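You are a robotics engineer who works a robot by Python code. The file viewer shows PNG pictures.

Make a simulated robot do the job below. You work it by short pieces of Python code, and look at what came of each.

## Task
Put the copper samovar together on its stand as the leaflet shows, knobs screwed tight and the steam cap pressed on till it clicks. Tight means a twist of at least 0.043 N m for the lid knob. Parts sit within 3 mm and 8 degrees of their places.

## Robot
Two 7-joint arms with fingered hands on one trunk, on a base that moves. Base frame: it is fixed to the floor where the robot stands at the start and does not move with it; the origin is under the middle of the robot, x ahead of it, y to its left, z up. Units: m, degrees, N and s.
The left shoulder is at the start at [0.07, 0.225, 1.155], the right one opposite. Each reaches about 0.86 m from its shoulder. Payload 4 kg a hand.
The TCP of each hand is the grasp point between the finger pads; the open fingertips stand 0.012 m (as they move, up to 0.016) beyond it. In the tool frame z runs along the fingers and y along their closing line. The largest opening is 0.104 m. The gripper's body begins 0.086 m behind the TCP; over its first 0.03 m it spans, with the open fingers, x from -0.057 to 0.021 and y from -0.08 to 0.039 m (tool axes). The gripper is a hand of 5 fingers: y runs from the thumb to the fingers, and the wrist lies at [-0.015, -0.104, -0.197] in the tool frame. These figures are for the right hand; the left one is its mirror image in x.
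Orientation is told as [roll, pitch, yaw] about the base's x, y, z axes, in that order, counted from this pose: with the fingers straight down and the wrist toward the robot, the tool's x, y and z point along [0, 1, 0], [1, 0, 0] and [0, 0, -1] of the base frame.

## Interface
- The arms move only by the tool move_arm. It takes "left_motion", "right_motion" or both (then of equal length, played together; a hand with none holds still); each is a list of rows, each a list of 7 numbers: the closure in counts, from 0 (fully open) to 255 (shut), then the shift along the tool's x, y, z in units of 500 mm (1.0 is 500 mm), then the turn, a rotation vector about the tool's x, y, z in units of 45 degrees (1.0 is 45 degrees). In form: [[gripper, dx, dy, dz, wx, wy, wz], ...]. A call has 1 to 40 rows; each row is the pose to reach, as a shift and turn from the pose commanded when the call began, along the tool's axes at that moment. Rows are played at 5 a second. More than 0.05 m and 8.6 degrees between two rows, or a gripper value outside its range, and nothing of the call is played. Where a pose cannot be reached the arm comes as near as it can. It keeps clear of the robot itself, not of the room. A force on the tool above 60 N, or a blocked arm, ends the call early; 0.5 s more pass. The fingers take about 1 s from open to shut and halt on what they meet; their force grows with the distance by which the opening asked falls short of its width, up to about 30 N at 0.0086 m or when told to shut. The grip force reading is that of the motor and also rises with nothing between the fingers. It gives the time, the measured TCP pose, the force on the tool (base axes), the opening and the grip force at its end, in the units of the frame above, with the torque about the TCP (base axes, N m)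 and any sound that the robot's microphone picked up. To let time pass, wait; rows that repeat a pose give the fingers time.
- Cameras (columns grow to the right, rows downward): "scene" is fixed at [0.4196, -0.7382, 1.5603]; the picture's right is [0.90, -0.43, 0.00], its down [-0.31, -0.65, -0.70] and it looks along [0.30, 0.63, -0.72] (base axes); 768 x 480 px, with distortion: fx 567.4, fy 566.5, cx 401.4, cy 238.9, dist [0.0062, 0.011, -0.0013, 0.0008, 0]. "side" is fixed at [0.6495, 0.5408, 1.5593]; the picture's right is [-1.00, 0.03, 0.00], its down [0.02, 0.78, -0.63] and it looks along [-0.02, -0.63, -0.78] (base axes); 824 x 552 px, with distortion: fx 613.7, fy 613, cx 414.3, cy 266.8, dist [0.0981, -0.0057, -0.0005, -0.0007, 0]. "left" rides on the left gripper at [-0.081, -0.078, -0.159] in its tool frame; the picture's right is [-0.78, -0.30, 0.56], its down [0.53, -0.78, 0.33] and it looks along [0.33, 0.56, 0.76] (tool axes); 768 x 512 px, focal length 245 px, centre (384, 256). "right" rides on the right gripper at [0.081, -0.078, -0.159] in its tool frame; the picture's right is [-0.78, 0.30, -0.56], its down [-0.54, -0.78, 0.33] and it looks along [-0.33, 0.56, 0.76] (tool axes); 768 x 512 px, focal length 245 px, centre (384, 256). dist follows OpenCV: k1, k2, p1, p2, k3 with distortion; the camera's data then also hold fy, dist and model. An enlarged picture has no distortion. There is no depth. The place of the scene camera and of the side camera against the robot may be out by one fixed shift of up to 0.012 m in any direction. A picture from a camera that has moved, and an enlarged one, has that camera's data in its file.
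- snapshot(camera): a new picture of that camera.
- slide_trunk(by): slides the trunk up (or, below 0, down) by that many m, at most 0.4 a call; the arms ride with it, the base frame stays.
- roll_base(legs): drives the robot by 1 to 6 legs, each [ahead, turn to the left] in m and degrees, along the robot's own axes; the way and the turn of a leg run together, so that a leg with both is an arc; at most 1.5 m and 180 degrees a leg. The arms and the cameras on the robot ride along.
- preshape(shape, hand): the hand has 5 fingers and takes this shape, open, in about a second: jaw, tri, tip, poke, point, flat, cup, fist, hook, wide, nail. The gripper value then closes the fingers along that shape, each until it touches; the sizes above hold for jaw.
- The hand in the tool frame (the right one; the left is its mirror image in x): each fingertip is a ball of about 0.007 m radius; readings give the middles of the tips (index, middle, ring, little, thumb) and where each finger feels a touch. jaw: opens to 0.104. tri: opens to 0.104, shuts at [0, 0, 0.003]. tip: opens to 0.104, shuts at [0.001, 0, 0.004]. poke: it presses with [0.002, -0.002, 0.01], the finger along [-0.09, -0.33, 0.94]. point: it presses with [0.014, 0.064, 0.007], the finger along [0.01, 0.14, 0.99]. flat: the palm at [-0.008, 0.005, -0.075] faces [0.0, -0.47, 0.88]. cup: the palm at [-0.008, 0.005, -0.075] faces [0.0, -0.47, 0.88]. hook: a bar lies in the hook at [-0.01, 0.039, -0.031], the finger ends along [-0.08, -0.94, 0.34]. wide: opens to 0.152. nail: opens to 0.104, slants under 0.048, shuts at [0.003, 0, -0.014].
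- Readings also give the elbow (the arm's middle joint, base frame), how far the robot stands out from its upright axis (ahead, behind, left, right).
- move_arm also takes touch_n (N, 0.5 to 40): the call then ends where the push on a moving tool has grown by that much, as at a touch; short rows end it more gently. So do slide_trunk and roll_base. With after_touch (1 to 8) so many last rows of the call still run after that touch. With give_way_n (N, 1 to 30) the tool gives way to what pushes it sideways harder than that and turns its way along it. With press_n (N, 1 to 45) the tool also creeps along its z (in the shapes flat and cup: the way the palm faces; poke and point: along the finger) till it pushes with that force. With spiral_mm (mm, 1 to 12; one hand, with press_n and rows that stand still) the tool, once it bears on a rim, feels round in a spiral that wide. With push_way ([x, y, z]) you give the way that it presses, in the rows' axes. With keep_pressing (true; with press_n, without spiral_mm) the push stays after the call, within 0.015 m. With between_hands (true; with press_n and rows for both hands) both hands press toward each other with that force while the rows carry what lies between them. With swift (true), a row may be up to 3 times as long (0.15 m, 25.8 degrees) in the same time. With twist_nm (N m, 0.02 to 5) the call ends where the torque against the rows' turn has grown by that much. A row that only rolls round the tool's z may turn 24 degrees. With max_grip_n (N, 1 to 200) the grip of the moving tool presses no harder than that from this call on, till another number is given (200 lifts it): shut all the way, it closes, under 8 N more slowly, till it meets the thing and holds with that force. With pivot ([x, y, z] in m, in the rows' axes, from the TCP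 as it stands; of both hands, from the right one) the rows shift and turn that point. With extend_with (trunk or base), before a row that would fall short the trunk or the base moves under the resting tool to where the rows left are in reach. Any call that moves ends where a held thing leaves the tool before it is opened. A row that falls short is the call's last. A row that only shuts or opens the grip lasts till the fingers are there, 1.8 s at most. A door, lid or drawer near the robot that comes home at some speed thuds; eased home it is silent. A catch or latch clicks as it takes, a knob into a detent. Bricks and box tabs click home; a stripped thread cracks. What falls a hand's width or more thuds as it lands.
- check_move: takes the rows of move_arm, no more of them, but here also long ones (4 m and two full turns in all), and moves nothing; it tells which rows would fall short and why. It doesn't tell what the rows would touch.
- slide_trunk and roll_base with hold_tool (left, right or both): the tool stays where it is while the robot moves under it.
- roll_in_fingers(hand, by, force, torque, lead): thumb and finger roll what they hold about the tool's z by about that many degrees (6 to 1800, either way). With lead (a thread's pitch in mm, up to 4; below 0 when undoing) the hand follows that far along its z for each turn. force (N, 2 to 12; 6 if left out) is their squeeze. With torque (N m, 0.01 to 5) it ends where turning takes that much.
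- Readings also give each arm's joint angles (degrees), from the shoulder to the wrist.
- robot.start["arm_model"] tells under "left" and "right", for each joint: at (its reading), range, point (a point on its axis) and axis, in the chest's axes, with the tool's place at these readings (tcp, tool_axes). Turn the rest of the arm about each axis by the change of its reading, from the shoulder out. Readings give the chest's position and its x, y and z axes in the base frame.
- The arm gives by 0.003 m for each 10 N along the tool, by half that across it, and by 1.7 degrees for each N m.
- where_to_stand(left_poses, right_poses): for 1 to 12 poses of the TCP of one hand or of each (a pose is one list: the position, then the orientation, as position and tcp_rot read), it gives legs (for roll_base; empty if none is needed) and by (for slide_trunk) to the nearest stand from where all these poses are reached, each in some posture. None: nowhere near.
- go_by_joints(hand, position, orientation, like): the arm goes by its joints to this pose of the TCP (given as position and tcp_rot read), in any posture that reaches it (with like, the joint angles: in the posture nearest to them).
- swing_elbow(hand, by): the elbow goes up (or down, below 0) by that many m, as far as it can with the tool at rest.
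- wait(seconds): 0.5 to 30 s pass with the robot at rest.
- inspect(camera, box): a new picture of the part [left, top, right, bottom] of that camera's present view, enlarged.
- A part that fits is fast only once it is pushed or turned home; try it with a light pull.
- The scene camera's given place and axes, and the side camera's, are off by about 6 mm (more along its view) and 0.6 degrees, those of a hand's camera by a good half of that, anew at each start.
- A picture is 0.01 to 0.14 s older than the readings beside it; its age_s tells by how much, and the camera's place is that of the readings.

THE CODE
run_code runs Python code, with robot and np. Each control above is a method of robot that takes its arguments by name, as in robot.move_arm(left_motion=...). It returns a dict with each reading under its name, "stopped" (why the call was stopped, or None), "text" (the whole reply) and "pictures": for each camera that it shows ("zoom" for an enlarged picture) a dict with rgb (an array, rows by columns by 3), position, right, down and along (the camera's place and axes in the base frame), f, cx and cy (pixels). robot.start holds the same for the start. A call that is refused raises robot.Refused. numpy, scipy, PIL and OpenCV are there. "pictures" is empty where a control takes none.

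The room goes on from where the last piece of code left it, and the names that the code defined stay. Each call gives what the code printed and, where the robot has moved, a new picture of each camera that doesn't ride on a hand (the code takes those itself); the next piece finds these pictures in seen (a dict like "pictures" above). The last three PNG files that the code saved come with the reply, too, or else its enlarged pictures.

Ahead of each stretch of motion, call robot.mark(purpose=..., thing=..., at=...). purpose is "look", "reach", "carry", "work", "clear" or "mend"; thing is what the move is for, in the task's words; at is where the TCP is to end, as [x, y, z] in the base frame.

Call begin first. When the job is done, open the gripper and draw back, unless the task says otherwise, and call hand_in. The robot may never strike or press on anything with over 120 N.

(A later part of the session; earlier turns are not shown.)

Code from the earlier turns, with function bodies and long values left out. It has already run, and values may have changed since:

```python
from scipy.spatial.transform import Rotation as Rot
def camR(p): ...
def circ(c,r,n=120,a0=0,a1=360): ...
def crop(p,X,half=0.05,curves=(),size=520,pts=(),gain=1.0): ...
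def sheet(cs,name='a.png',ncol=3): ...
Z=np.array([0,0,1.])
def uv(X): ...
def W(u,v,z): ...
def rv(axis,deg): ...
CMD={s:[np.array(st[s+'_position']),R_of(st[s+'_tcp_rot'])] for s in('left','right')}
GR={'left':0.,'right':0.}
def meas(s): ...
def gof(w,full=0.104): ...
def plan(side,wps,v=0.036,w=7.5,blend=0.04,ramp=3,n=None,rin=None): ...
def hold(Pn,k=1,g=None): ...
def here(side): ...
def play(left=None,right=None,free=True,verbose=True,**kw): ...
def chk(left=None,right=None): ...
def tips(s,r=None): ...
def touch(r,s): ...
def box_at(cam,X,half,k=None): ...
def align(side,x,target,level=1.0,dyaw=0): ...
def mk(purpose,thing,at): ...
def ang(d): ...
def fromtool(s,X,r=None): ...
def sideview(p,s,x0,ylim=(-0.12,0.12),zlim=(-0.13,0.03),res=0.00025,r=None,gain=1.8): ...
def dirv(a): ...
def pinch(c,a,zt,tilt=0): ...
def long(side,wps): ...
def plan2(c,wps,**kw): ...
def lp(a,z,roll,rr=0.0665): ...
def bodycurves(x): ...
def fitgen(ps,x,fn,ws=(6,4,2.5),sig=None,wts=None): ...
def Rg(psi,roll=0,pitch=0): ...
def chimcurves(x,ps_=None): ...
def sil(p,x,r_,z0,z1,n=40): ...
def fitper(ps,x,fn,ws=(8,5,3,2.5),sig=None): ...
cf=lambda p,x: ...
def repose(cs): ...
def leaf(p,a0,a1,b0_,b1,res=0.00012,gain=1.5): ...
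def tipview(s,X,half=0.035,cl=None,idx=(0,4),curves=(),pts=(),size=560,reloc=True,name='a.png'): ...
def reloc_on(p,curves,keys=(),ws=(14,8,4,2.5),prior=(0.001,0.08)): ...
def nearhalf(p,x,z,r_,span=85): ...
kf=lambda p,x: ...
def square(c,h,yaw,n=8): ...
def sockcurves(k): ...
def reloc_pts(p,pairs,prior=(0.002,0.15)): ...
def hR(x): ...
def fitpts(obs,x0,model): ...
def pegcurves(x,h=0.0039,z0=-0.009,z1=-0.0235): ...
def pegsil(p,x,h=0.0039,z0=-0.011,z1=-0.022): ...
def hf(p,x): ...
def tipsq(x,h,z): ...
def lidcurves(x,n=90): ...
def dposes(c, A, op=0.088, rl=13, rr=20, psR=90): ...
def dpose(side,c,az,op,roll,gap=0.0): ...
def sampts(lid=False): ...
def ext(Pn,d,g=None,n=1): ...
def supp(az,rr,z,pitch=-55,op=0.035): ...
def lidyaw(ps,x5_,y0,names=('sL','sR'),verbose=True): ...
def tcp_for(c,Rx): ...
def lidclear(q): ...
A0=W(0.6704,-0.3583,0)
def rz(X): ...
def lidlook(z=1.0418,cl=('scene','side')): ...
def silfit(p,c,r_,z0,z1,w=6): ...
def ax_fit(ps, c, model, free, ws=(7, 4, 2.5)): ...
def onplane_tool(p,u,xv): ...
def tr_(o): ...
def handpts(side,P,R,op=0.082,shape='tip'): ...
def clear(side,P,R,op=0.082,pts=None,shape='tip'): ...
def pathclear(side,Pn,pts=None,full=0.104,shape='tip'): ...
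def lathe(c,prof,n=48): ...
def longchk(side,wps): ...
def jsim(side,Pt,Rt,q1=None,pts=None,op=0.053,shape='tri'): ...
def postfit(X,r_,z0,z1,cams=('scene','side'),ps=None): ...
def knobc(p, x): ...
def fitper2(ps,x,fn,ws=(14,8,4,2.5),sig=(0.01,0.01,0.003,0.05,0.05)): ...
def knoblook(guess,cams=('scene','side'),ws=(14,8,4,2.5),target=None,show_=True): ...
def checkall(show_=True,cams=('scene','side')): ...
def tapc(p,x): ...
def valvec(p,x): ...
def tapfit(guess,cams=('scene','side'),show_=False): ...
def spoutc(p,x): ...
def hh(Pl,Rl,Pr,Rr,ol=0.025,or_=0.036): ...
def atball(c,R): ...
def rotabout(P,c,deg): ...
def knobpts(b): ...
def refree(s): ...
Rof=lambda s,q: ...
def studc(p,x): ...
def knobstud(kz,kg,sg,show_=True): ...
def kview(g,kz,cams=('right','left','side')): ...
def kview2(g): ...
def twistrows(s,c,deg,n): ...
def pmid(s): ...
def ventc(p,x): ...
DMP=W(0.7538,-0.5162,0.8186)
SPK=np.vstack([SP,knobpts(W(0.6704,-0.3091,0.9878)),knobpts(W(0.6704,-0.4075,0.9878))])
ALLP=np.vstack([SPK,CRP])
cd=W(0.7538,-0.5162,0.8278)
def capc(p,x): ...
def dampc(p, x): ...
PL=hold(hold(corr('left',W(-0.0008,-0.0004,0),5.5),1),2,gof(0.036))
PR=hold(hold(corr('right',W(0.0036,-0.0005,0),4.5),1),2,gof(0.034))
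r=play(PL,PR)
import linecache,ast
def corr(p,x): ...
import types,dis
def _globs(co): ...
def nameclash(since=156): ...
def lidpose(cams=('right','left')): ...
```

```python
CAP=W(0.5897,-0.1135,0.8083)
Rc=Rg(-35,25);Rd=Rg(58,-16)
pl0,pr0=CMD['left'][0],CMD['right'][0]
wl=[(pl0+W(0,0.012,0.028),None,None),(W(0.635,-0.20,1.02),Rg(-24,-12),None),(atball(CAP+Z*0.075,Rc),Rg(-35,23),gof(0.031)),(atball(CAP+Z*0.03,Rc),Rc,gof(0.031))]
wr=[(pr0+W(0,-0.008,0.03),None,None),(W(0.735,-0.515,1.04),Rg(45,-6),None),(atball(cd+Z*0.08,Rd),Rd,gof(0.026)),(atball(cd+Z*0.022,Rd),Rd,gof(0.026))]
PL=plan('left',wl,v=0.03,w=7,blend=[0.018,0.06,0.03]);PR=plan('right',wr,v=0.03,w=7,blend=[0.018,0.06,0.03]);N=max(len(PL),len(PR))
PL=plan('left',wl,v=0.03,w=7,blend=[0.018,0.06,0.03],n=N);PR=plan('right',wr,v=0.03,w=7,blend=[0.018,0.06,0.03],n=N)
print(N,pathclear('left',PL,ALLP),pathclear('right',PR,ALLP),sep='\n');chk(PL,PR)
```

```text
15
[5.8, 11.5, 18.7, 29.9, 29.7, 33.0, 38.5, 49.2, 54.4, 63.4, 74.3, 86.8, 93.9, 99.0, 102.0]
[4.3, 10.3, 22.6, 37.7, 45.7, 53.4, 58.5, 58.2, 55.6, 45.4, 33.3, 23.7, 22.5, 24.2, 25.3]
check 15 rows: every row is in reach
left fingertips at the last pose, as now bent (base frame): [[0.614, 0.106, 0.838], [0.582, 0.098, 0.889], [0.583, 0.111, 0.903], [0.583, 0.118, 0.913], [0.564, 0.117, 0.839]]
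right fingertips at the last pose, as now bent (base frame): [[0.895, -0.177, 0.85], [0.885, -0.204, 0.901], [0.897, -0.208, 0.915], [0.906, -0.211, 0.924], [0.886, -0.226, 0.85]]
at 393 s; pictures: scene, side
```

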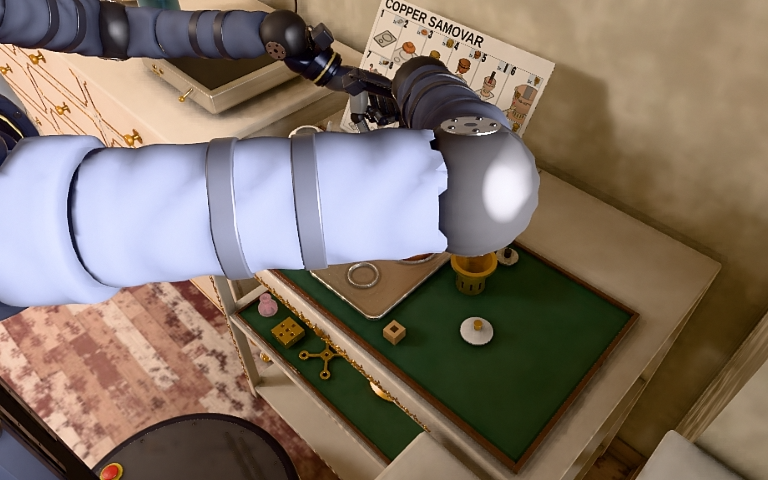

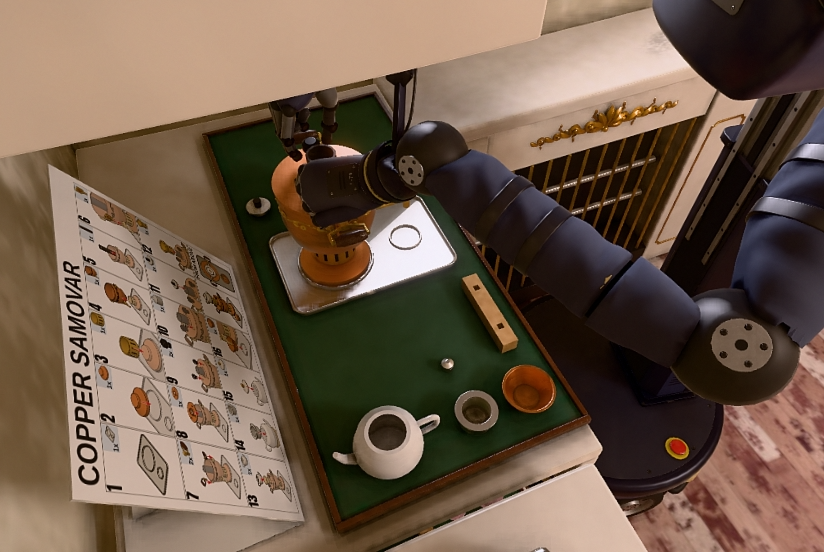

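```python
mk('reach','steam cap',atball(CAP+Z*0.009,Rc))
r=play(PL,PR)
L,F=checkall()
xv=tapfit(W(0.5722,-0.3575,0.9298))
pl_=box_at('left',CAP+Z*0.008,0.025);xc=fitper2([pl_],np.r_[CAP,0,0],capc,ws=(20,12,6,4,2.5),sig=(0.01,0.01,0.00002,0.001,0.001))
def dampc(p,x):  # x: centre of the disc's top
    a=np.degrees(np.arctan2(p['position'][1]-x[1],p['position'][0]-x[0]));R=Rot.from_rotvec([x[3],x[4],0]).as_matrix()
    return [circ([0,0,0],0.0201,80)@R.T+x[:3],circ([0,0,0.0127],0.0061,30)@R.T+x[:3],circ([0,0,0],0.0056,16,a-70,a+70)@R.T+x[:3]]
pr_=box_at('right',DMP,0.03);xd=fitper2([pr_],np.r_[DMP,0,0],dampc,ws=(20,12,6,4,2.5),sig=(0.01,0.01,0.00002,0.001,0.001))
print(uv(pmid('left')).round(4),uv(pmid('right')).round(4))
sheet([crop(pl_,CAP+Z*0.015,0.035,capc(pl_,xc),size=600,gain=1.5,pts=list(tips('left')[[0,4]])),crop(pr_,DMP+Z*0.015,0.04,dampc(pr_,xd),size=600,gain=1.5,pts=list(tips('right')[[0,4]]))],'b.png',2)
```

```text
left meas-target mm(uvz) [-2.1 -0.9  0.7] deg [0.14 0.02 0.1 ]
right meas-target mm(uvz) [ 0.1 -0.1 -1.1] deg [-0.03  0.14  0.1 ]
t 396.5 stopped: None
  left uv [ 0.5867 -0.1156  0.8424] rot [25.1, 0.1, -13.2] F [-0.8, 0.1, -0.5] T [-0.02, -0.02, 0.0] open 0.0307 gf 0.0 q [38.4, 46.7, -84.1, 112.9, -1.1, -70.1, 52.8] elb [0.41 0.18 1.12]
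  right uv [ 0.7531 -0.5158  0.8523] rot [-15.9, 0.1, 79.8] F [0.3, 0.2, 0.9] T [-0.03, 0.01, 0.01] open 0.027 gf 0.1 q [64.7, 21.7, -89.3, 41.3, 112.3, -34.7, -74.7] elb [ 0.38 -0.61  1.17]
  >> ["left joints allow a turn about the tool's z of: [240.0, -120.0]", "right joints allow a turn about the tool's z of: [10.0, -10.0]"]
lid fit uvz [ 0.6704 -0.3576  0.9956] tilt about u,v deg [0.11 0.1 ] inl 0.84 330
foot fit uvz [ 0.6703 -0.3589  0.8228] tilt about u,v deg [-0.1   0.16] inl 0.76 103
fit [ 0.5711 -0.3568  0.9299] tilt [-0. -0.] inl 0.82
fit [ 0.5892 -0.1132  0.8083] tilt [0. 0.] inl 0.81
fit [ 0.7543 -0.5182  0.8186] tilt [-0.   0.1] inl 0.69
[ 0.5872 -0.1137  0.8388] [ 0.7536 -0.5166  0.8488]
at 396 s; pictures: scene, side, a.png, b.png
```

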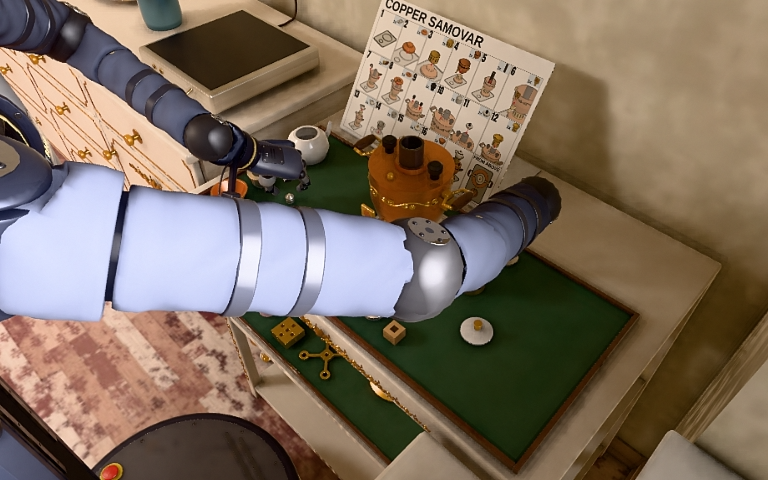

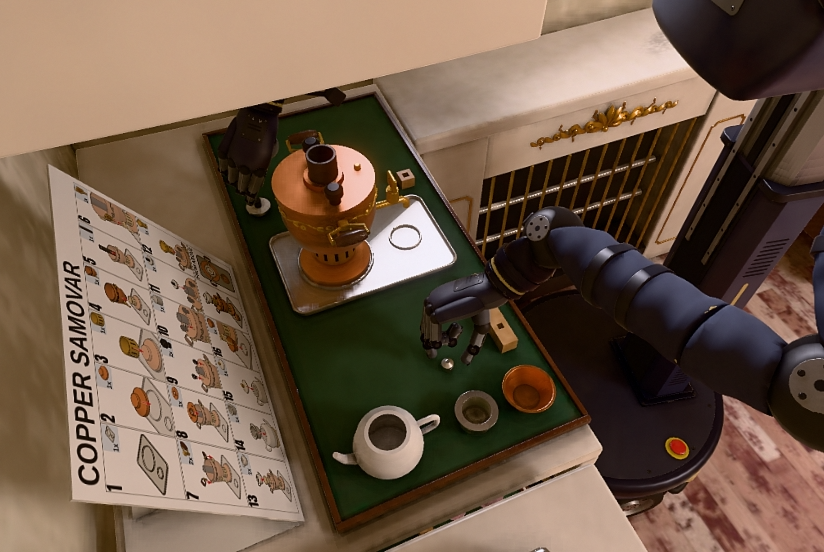

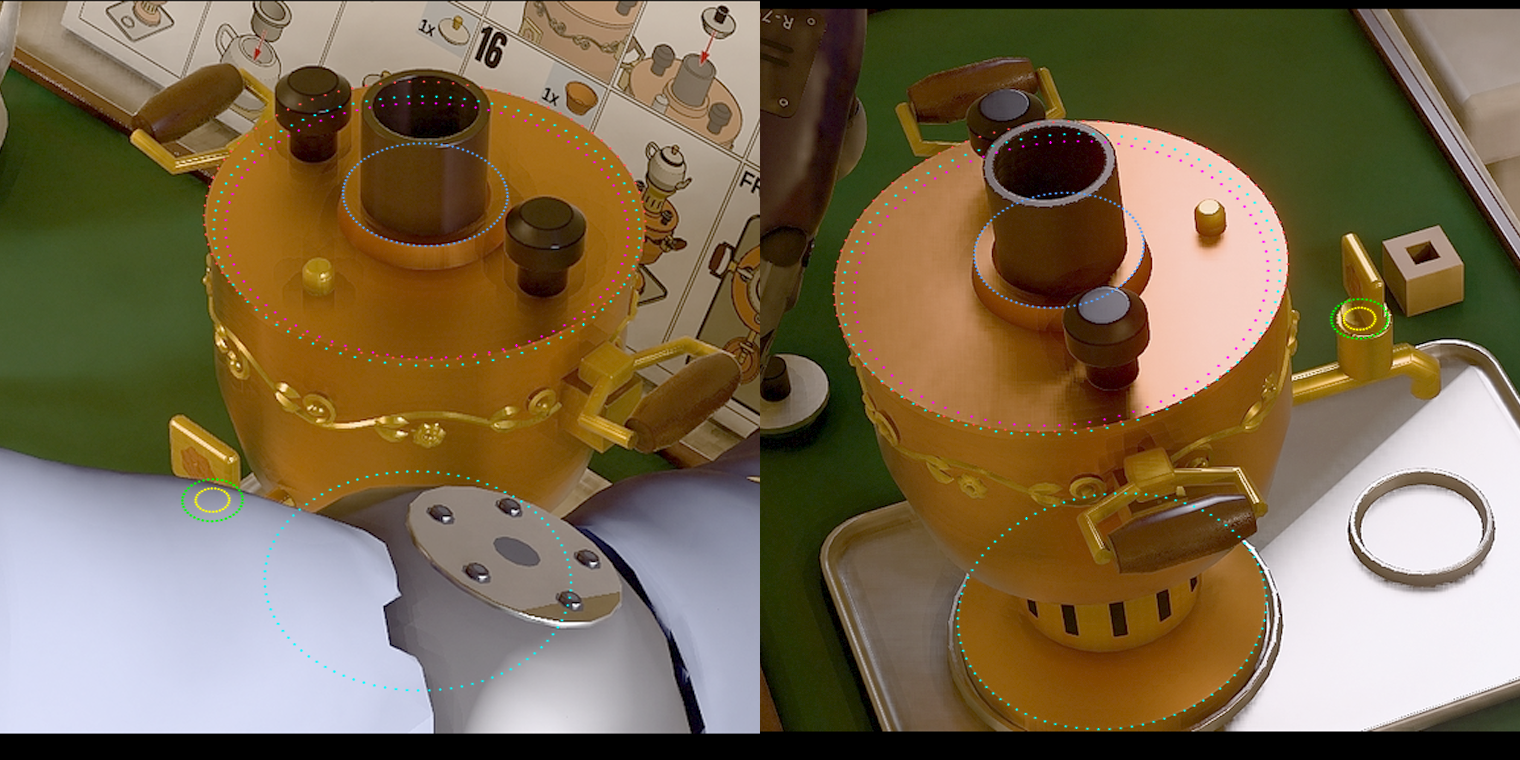

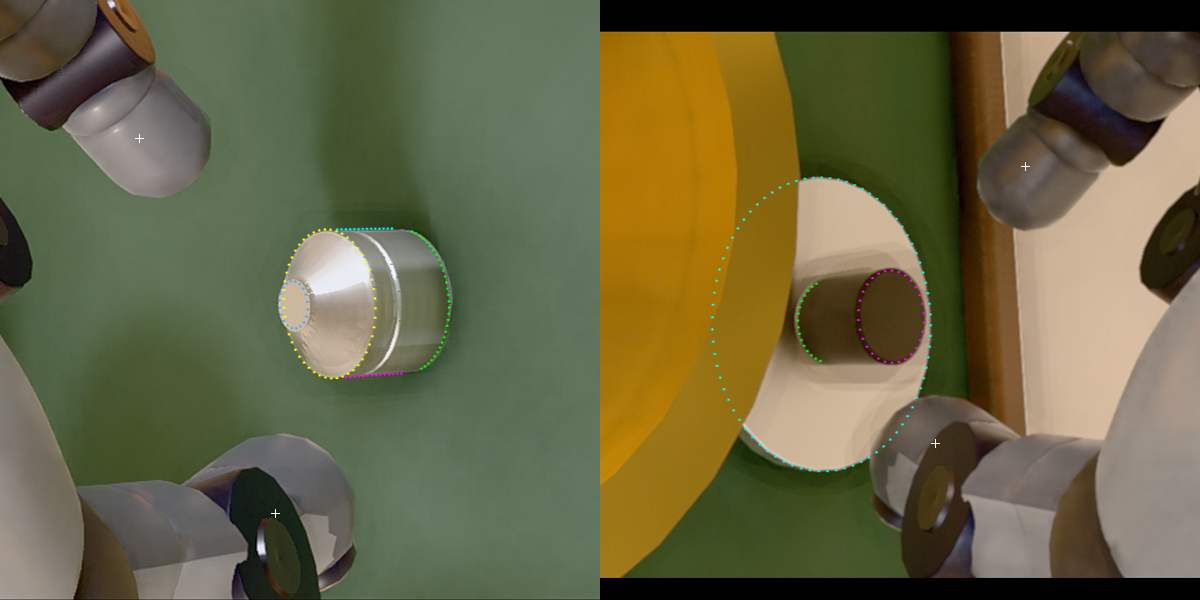

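```python
def ventc2(p,x):
    a=np.degrees(np.arctan2(p['position'][1]-x[1],p['position'][0]-x[0]))
    return sil(p,x,0.005,0.0005,0.006,12)+[circ(x[:3],0.005,20,a-70,a+70),circ(x[:3]+Z*0.008,0.0038,20)]
pv=[box_at(k,W(0.621,-0.358,0.99),0.02) for k in('scene','side')]
xvent=fitper2(pv,np.r_[W(0.6212,-0.3577,0.9876),0,0],ventc,ws=(8,5,3,2.5),sig=(0.01,0.01,0.0002,0.001,0.001))
sheet([crop(p,xvent[:3]+Z*0.004,0.012,ventc2(p,xvent),size=500,gain=1.6) for p in pv],'b.png',2)
Pc=CAP+Z*0.0090-Rc@np.array([0,-0.0005,0.0033]);Pd=W(0.7540,-0.5168,0.8283)-Rd@np.array([0,-0.0007,0.0033])
mk('reach','steam cap',Pc)
PL=plan('left',[(Pc,Rc,None)],n=5,ramp=2,rin=1);PR=plan('right',[(Pd,Rd,None)],n=5,ramp=2,rin=1)
r=play(PL,PR);touch(r,'left');touch(r,'right')
print(uv(pmid('left')).round(4),uv(pmid('right')).round(4))
pl_=box_at('left',CAP+Z*0.008,0.025);xc=fitper2([pl_],np.r_[CAP,0,0],capc,ws=(20,12,6,4,2.5),sig=(0.01,0.01,0.00002,0.001,0.001))
pr_=box_at('right',DMP,0.03);xd=fitper2([pr_],np.r_[DMP,0,0],dampc,ws=(20,12,6,4,2.5),sig=(0.01,0.01,0.00002,0.001,0.001))
sheet([crop(pl_,CAP+Z*0.008,0.03,capc(pl_,xc),size=600,gain=1.5,pts=list(tips('left')[[0,4]])),crop(box_at('side',CAP,0.03),CAP+Z*0.008,0.035,size=600,gain=1.7,pts=list(tips('left')[[0,4]])),crop(pr_,DMP+Z*0.008,0.035,dampc(pr_,xd),size=600,gain=1.5,pts=list(tips('right')[[0,4]]))],'a.png',3)
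```

```text
fit [ 0.6214 -0.3576  0.9875] tilt [ 0. -0.] inl 0.9
left meas-target mm(uvz) [ 0.6 -1.8  0.5] deg [ 0.08 -0.06  0.  ]
right meas-target mm(uvz) [-1.1  0.4  0.9] deg [-0.03  0.14  0.1 ]
t 397.7 stopped: None
  left uv [ 0.59   -0.1167  0.8208] rot [25.1, 0.0, -13.3] F [0.8, 0.1, 0.9] T [-0.01, -0.03, -0.01] open 0.0307 gf 0.0 q [36.9, 45.3, -84.3, 109.1, -3.1, -67.6, 53.8] elb [0.4  0.17 1.11]
  right uv [ 0.7525 -0.5153  0.8324] rot [-15.9, 0.1, 79.8] F [-0.7, 0.7, -0.5] T [0.01, 0.04, 0.02] open 0.027 gf 0.0 q [62.1, 18.6, -86.4, 35.2, 113.6, -35.3, -80.2] elb [ 0.39 -0.59  1.16]
  >> ["left joints allow a turn about the tool's z of: [240.0, -130.0]", "right joints allow a turn about the tool's z of: [10.0, -10.0]"]
   left_fingertips: [[0.0004, 0.0229, 0.004], [0.0078, -0.0036, -0.0468], [0.0255, -0.0063, -0.0556], [0.0363, -0.0082, -0.0618], [-0.0003, -0.0243, 0.0037]]
   left_touch: [[-0.0029, 0.0243, 0.0131], -, -, -, -]
   right_fingertips: [[0.0002, 0.0198, 0.0044], [-0.0094, -0.004, -0.0469], [-0.0256, -0.0069, -0.0562], [-0.036, -0.008, -0.0606], [-0.0001, -0.0206, 0.0028]]
[ 0.5903 -0.1149  0.8173] [ 0.7531 -0.5162  0.8289]
fit [ 0.5893 -0.113   0.8083] tilt [0. 0.] inl 0.65
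fit [ 0.7541 -0.5167  0.8186] tilt [-0.  0.] inl 0.65
at 398 s; pictures: scene, side, b.png, a.png
```

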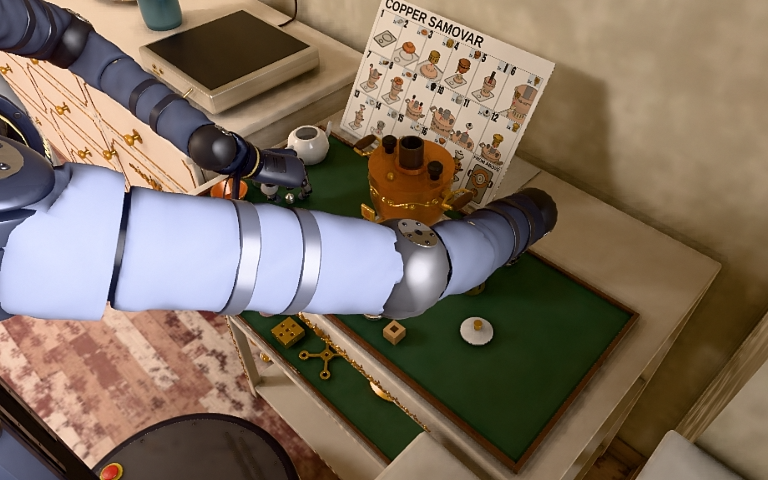

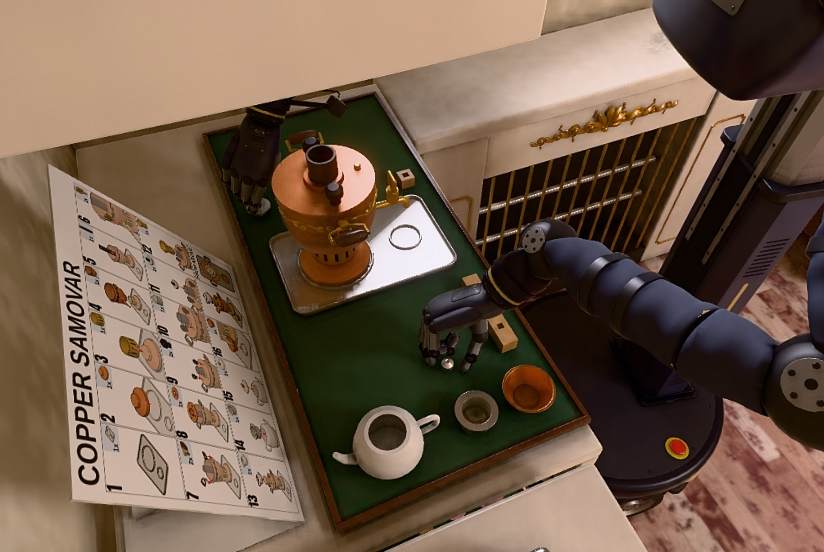

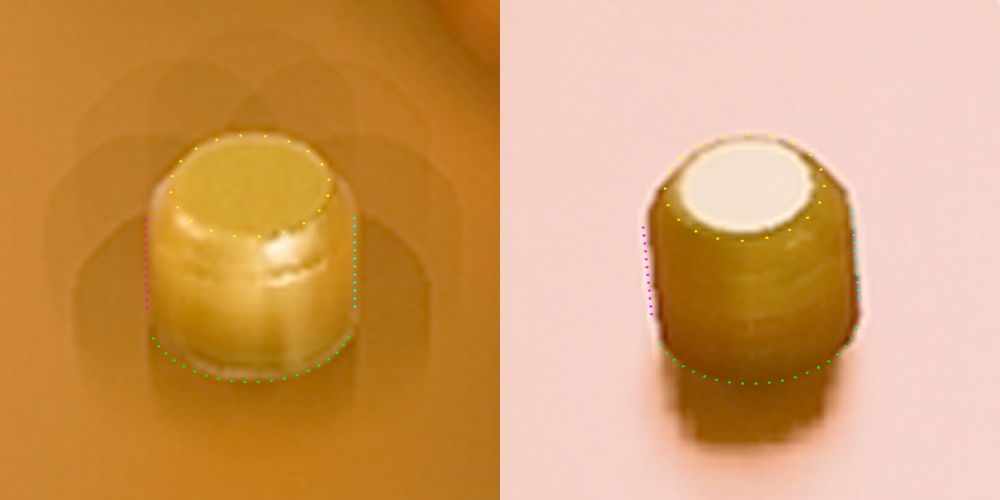

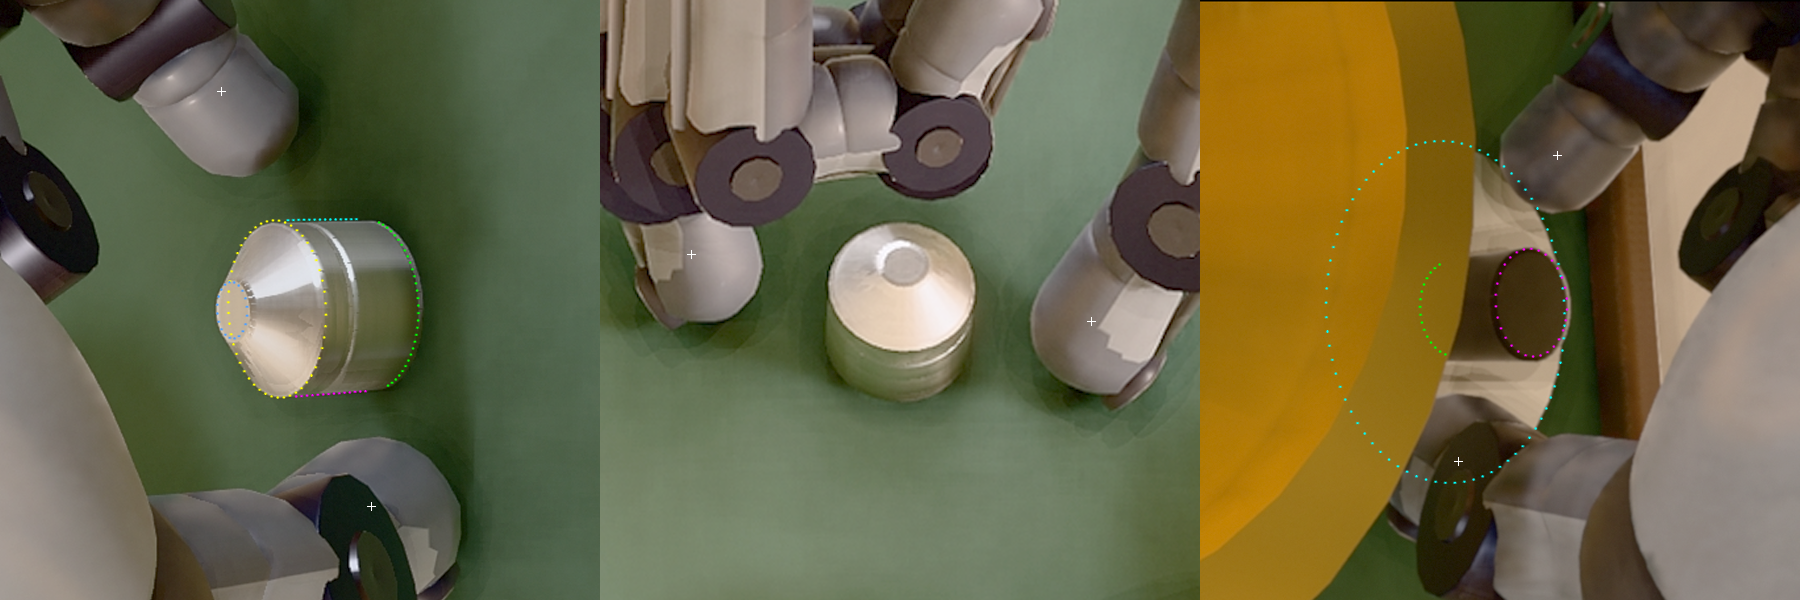

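```python
VENT=W(0.6214,-0.3576,0.9956)
PL=hold(ext(here('left'),W(-0.0002,0.0009,0.0003),n=1)[1:],1,255);PR=hold(here('right'),1,255)
mk('reach','steam cap',PL[-1][:3])
r=play(PL,PR,max_grip_n=12);touch(r,'left');touch(r,'right')
print(uv(pmid('left')).round(4),uv(pmid('right')).round(4))
pl_=box_at('left',CAP+Z*0.008,0.025);ps2=box_at('side',CAP,0.03);ps3=box_at('scene',CAP,0.03)
xc=fitper2([ps2,ps3],np.r_[CAP,0,0],capc,ws=(16,10,6,4,2.5),sig=(0.01,0.01,0.002,0.05,0.05))
xc2=fitper2([pl_],xc,capc,ws=(16,10,6,4,2.5),sig=(0.01,0.01,0.00002,0.05,0.05))
pr_=box_at('right',DMP,0.03);xd=fitper2([pr_],np.r_[DMP,0,0],dampc,ws=(20,12,6,4,2.5),sig=(0.01,0.01,0.00002,0.01,0.01))
sheet([crop(pl_,CAP+Z*0.008,0.025,capc(pl_,xc2),size=600,gain=1.5,pts=list(tips('left')[[0,4]])),crop(ps2,CAP+Z*0.008,0.025,capc(ps2,xc),size=600,gain=1.7),crop(ps3,CAP+Z*0.008,0.025,capc(ps3,xc),size=600,gain=1.7),crop(pr_,DMP+Z*0.008,0.035,dampc(pr_,xd),size=600,gain=1.5,pts=list(tips('right')[[0,4]]))],'a.png',2)
```

```text
left meas-target mm(uvz) [-0.4 -0.  -0.7] deg [0.03 0.1  0.1 ]
right meas-target mm(uvz) [0.3 1.8 0.7] deg [-0.02  0.09  0.06]
t 399.6 stopped: None
  left uv [ 0.5889 -0.1147  0.8201] rot [25.0, 0.1, -13.2] F [-0.7, -0.1, 1.8] T [-0.01, -0.01, 0.0] open 0.0133 gf 5.4 q [36.7, 45.6, -84.3, 109.3, -3.2, -67.5, 53.9] elb [0.4  0.17 1.11]
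  right uv [ 0.7535 -0.5138  0.8325] rot [-15.9, 0.1, 79.8] F [1.1, -0.3, 1.9] T [0.03, 0.0, 0.0] open 0.0085 gf 12.3 q [62.1, 18.5, -86.3, 35.0, 113.7, -35.3, -80.4] elb [ 0.38 -0.59  1.16]
  >> ["left joints allow a turn about the tool's z of: [240.0, -130.0]", "right joints allow a turn about the tool's z of: [10.0, -10.0]"]
   left_fingertips: [[-0.0013, 0.0116, 0.0039], [0.0082, -0.0026, -0.0531], [0.0252, -0.0068, -0.0609], [0.0358, -0.0076, -0.0666], [0.0, -0.0156, 0.0024]]
   left_touch: [[-0.0015, 0.0086, 0.0051], -, -, -, [-0.0002, -0.0102, 0.0038]]
   right_fingertips: [[0.0012, 0.0092, 0.0036], [-0.0097, -0.0036, -0.052], [-0.0248, -0.0067, -0.0609], [-0.0364, -0.0074, -0.066], [-0.0004, -0.013, 0.0028]]
   right_touch: [[0.0021, 0.0057, 0.0042], -, -, -, [-0.0004, -0.0064, 0.0025]]
[ 0.5877 -0.1129  0.817 ] [ 0.7529 -0.5157  0.8293]
fit [ 0.5878 -0.1122  0.8083] tilt [0.2 0.2] inl 0.8
fit [ 0.5863 -0.1119  0.8083] tilt [-0.3  2.9] inl 0.74
fit [ 0.7546 -0.5174  0.8186] tilt [-0.8 -0.6] inl 0.61
at 400 s; pictures: scene, side, a.png
```

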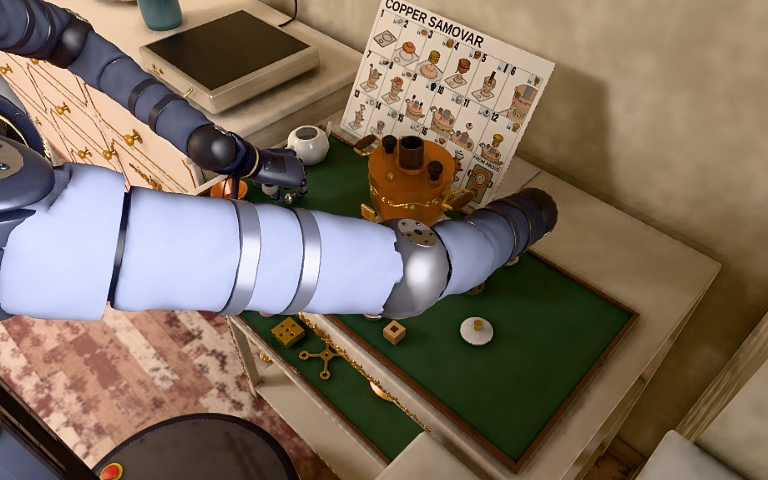

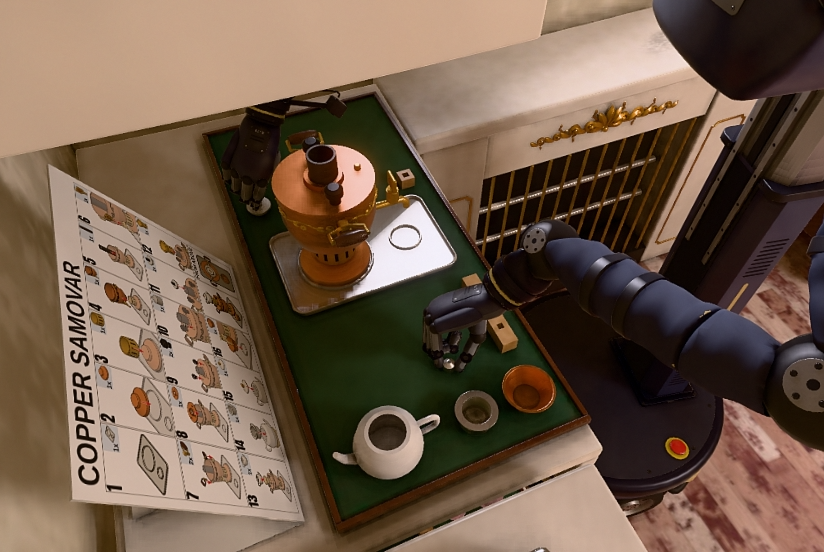

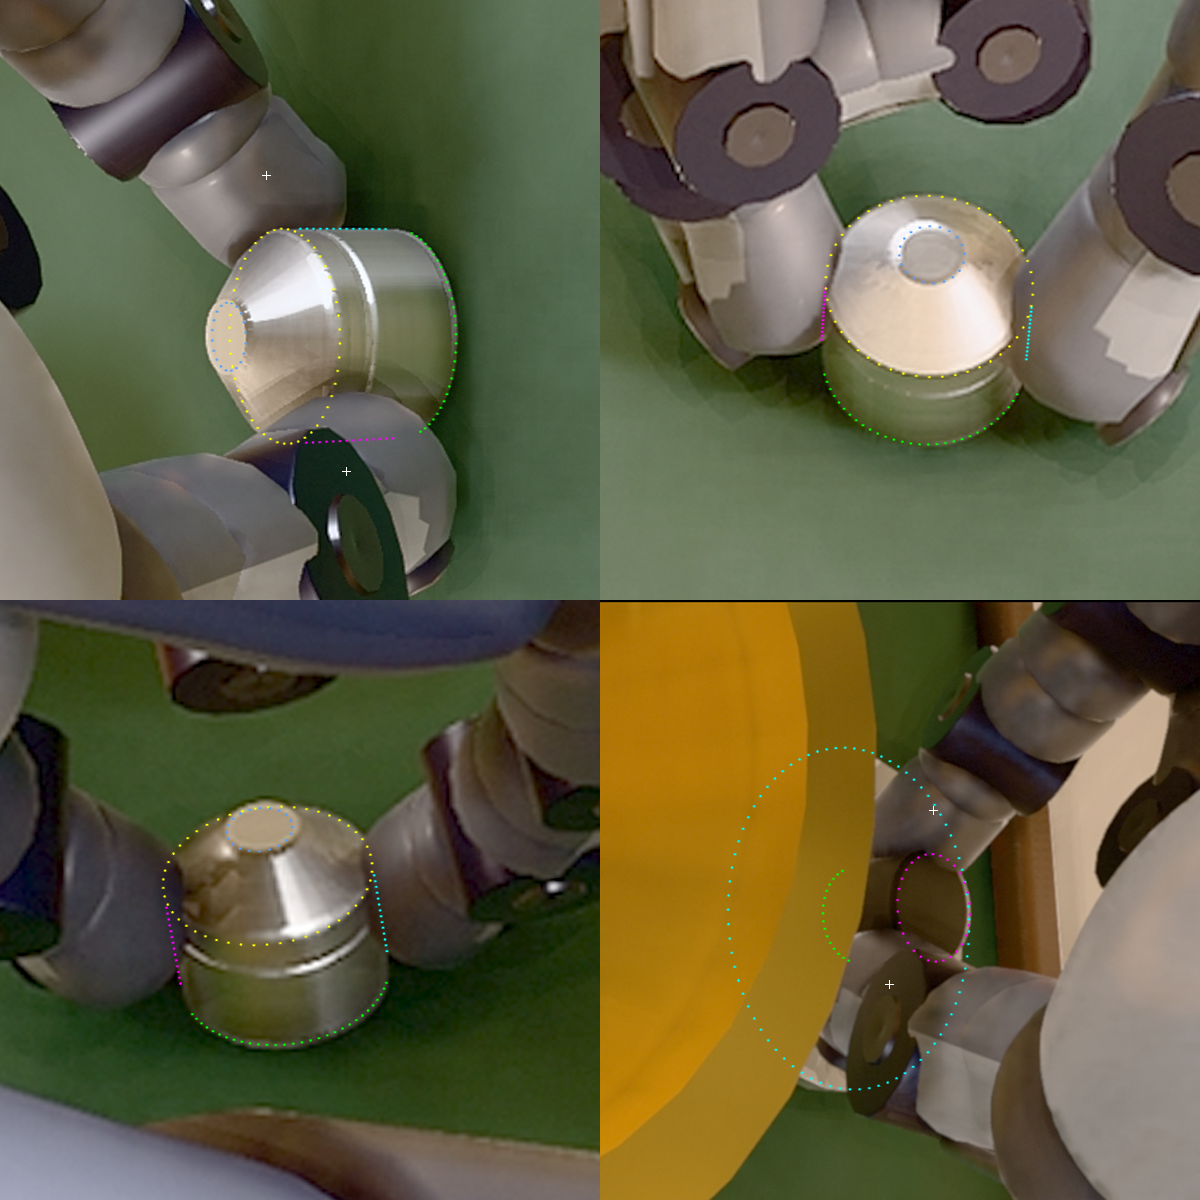

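```python
pm,Rm=meas('left');cin=Rm.T@(W(0.5878,-0.1122,0.8083)-pm);print(cin)
R1=Rg(-85,25);P1=VENT+Z*0.007-R1@cin;p0=CMD['left'][0]
wl=[(p0+W(0,0,0.05),None,None),(W(0.588,-0.235,1.02),Rg(-60,25),None),(P1+W(-0.008,0.02,0.025),Rg(-82,25),None),(P1,R1,None)]
PL=plan('left',wl,v=0.03,w=7,blend=[0.025,0.06,0.018],ramp=3)
print(len(PL),pathclear('left',PL,SPK),[round(1000*np.linalg.norm(SPK-(q[:3]+Rof('left',q)@cin),axis=1).min()) for q in PL],sep='\n')
r_=chk(left=PL)
assert 'every row' in r_['text']
mk('carry','steam cap',P1-Z*0.015)
r=play(left=PL);touch(r,'left')
pm,Rm=meas('left');g_=pm+Rm@cin
pv=[box_at(k,g_,0.025) for k in('scene','side','left')]
xc=fitper2(pv[:2],np.r_[g_,0,0],capc,ws=(16,10,6,4,2.5),sig=(0.01,0.01,0.003,0.05,0.05))
xc3=fitper2(pv,xc,capc,ws=(8,6,4,2.5),sig=(0.01,0.01,0.003,0.05,0.05))
print('off',(uv(xc[:3]-VENT)*1000).round(1))
sheet([crop(p,g_,0.025,capc(p,xc)+ventc2(p,xvent),size=620,gain=1.7) for p in pv],'a.png',3)
```

```text
[-0.0037 -0.0023  0.0113]
16
[108.8, 101.6, 92.0, 79.2, 67.4, 54.7, 45.4, 43.2, 40.0, 43.8, 36.2, 34.0, 30.7, 24.6, 21.7, 16.5]
[214, 204, 188, 163, 137, 113, 90, 72, 61, 56, 52, 39, 37, 31, 21, 16]
check 16 rows: every row is in reach
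left fingertips at the last pose, as now bent (base frame): [[0.714, -0.115, 1.011], [0.693, -0.109, 1.066], [0.702, -0.1, 1.081], [0.709, -0.097, 1.091], [0.702, -0.09, 1.012]]
left meas-target mm(uvz) [-1.6 -0.5 -1.1] deg [-0.08 -0.21  0.  ]
t 403.3 stopped: None
  left uv [ 0.6187 -0.3605  1.0133] rot [25.2, -0.1, -63.3] F [-0.3, 0.6, -0.5] T [0.03, 0.01, -0.01] open 0.0124 gf 5.7 q [66.2, 24.9, -81.3, 104.4, 42.2, -57.7, 2.2] elb [0.51 0.05 1.19]
  >> ["left joints allow a turn about the tool's z of: [180.0, -120.0]"]
   left_fingertips: [[-0.0001, 0.0118, 0.004], [0.0087, -0.0026, -0.058], [0.0249, -0.0038, -0.0658], [0.0373, -0.0058, -0.071], [0.0, -0.0156, 0.0024]]
   left_touch: [[-0.0008, 0.007, 0.0041], -, -, -, [0.0001, -0.0103, 0.0021]]
fit [ 0.6199 -0.3588  1.0012] tilt [2.1 1.8] inl 0.77
fit [ 0.6198 -0.3591  1.0008] tilt [2.5 0.6] inl 0.67
off [-1.5 -1.2  5.6]
at 403 s; pictures: scene, side, a.png
```

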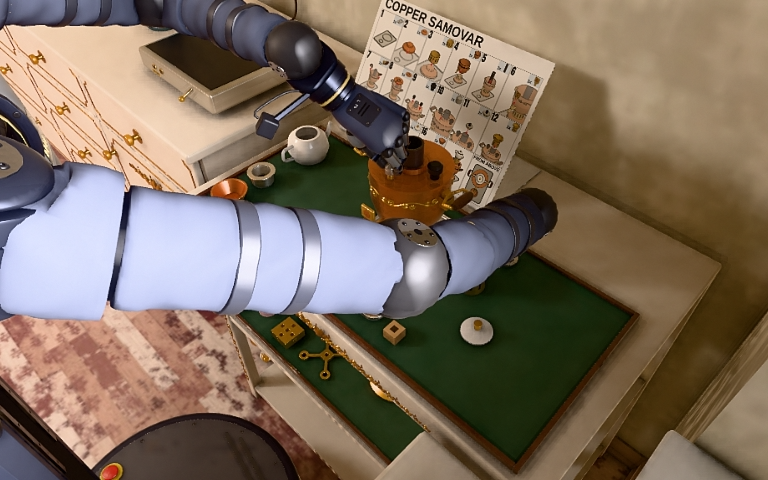

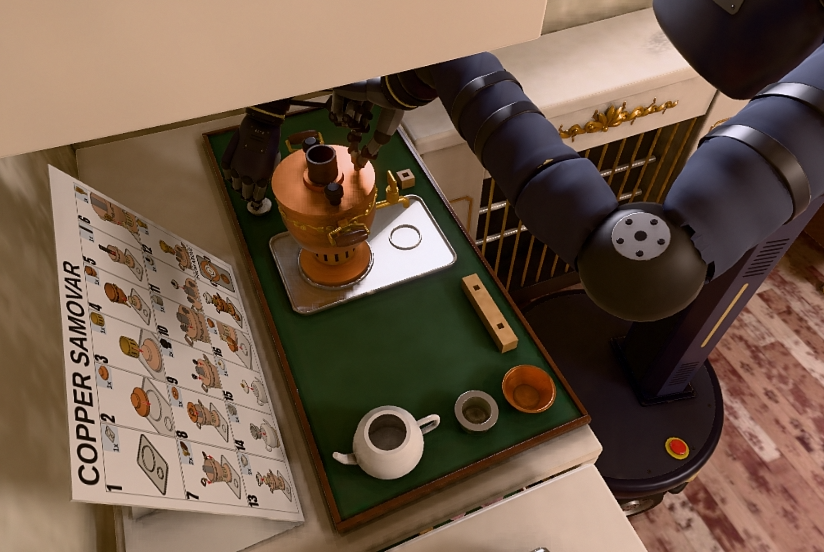

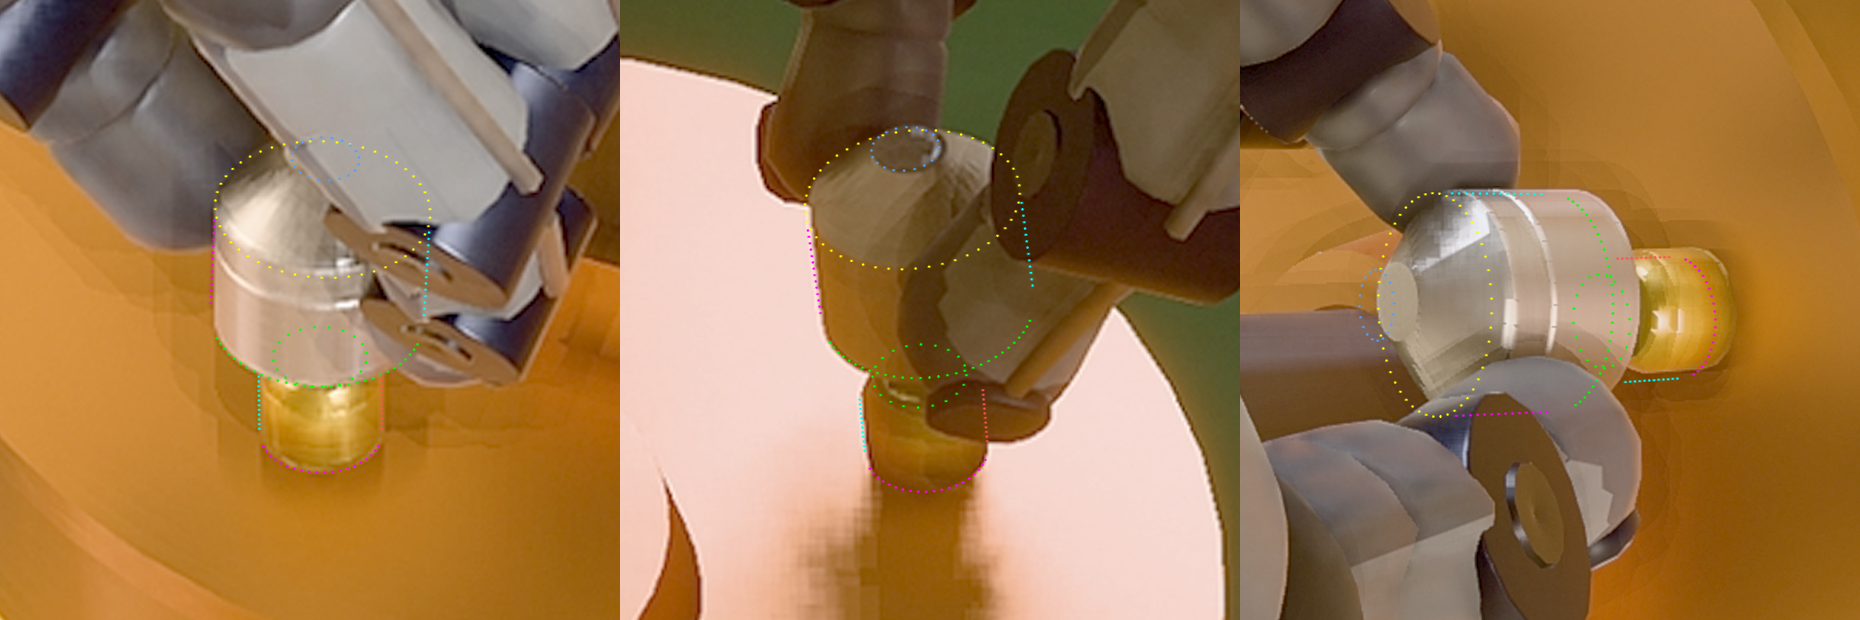

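```python
xl=fitper2(pv[2:],xc,capc,ws=(25,16,10,6,4,2.5),sig=(0.01,0.01,0.00002,0.05,0.05))
xu=xc.copy();xu[:3]=W(0.6200,-0.3587,1.0012);xu[3:]=W(np.radians(1.5),np.radians(1.2),0)[:2]
P,R=align('left',xu,VENT+Z*0.0022,level=0.8)
mk('carry','steam cap',P-Z*0.01)
r=play(left=plan('left',[(P,R,None)],n=2,ramp=1))
def capview(g_,show_=True):
    pv=[box_at(k,g_,0.025) for k in('scene','side','left')]
    xc=fitper2(pv[:2],np.r_[g_,0,0],capc,ws=(12,8,5,3,2.5),sig=(0.01,0.01,0.003,0.05,0.05))
    print('off',(uv(xc[:3]-VENT)*1000).round(1))
    if show_: sheet([crop(p,g_+Z*0.004,0.022,capc(p,xc)+ventc(p,xvent),size=620,gain=1.7) for p in pv],'a.png',3)
    return xc,pv
xc,pv=capview(VENT+Z*0.0022)
```

```text
fit [ 0.6165 -0.3574  1.0012] tilt [2.8 2.8] inl 0.72
left meas-target mm(uvz) [0.3 0.1 0.9] deg [ 0.12 -0.07  0.01]
t 404.2 stopped: None
  left uv [ 0.6212 -0.3587  1.0115] rot [26.0, -1.2, -63.3] F [0.4, -0.6, 0.2] T [-0.02, 0.0, -0.03] open 0.0125 gf 5.8 q [65.2, 25.7, -81.3, 105.1, 40.2, -56.3, 2.7] elb [0.51 0.05 1.18]
  >> ["left joints allow a turn about the tool's z of: [190.0, -120.0]"]
fit [ 0.6214 -0.3566  0.999 ] tilt [1.  0.5] inl 0.77
off [-0.   1.   3.4]
at 404 s; pictures: scene, side, a.png
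```

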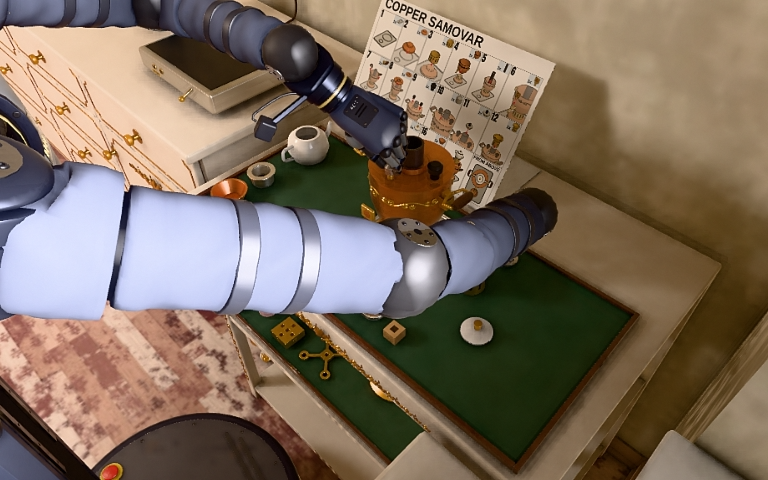

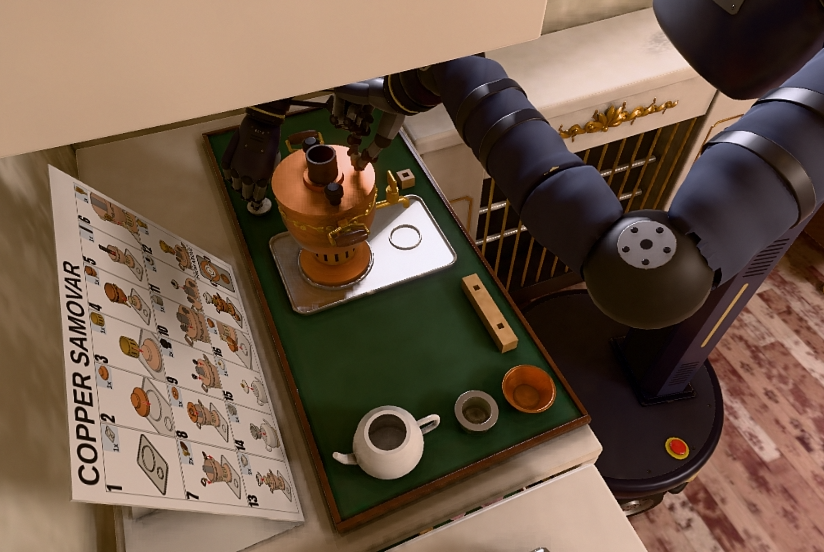

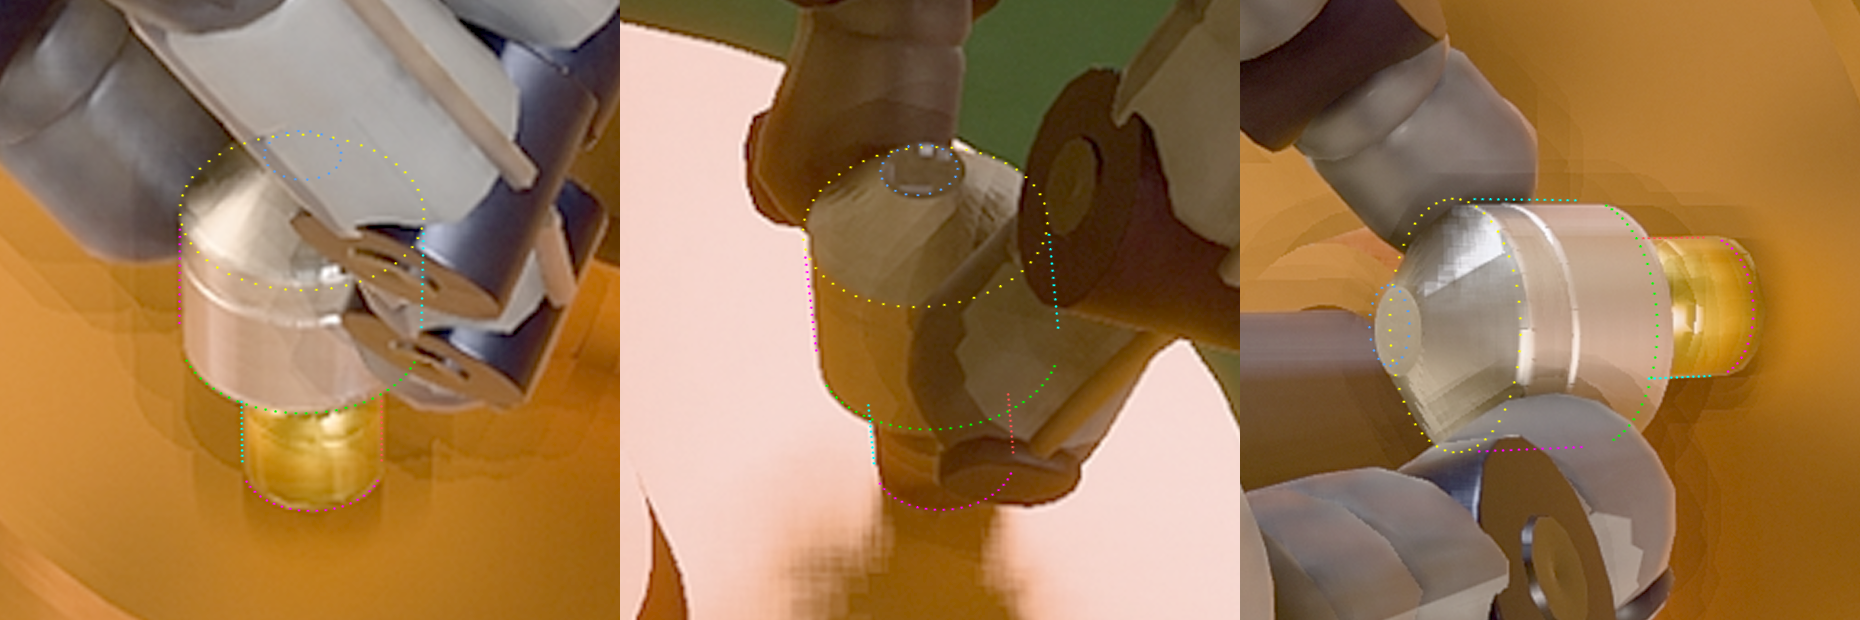

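```python
p0=CMD['left'][0];z0=meas('left')[0][2]
Pn=ext(here('left'),W(0,-0.0010,-0.0008),n=1);Pn=ext(Pn,W(0,0,-0.0115),n=9)[1:]
mk('carry','steam cap',p0+W(0,-0.001,-0.011))
r=play(left=Pn,touch_n=3);touch(r,'left')
dz=z0-meas('left')[0][2];print('down mm',round(dz*1000,1))
xc,pv=capview(W(0.6214,-0.3576,0.999-dz))
```

```text
left meas-target mm(uvz) [-1.4 -0.4  2.4] deg [ 0.08 -0.04  0.01]
t 407.0 stopped: stopped in row 10 (left hand): the force on the tool changed by as much as was asked; the commanded pose now lies on the row's line, as far along as the tool got
  left uv [ 0.6195 -0.3602  1.001 ] rot [26.0, -1.2, -63.3] F [-0.1, -0.1, 1.0] T [0.03, -0.01, 0.0] open 0.0109 gf 9.6 q [64.1, 25.3, -81.6, 104.3, 39.0, -55.6, 2.8] elb [0.51 0.05 1.17]
  >> ["left joints allow a turn about the tool's z of: [190.0, -120.0]", "stopped in row 10 (left hand): the force on the tool changed by as much as was asked; the commanded pose now lies on the row's line, as far along as the tool got"]
   left_fingertips: [[-0.0006, 0.011, 0.0048], [0.0087, -0.0026, -0.058], [0.0252, -0.0044, -0.0643], [0.0377, -0.0061, -0.0708], [0.0005, -0.0152, 0.0027]]
   left_touch: [[-0.0012, 0.0071, 0.0044], -, -, -, [0.0003, -0.0105, 0.0025]]
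down mm 10.5
fit [ 0.6229 -0.3566  0.9882] tilt [ 7.2 -8.6] inl 0.67
off [ 1.5  1.  -7.4]
at 407 s; pictures: scene, side, a.png
```

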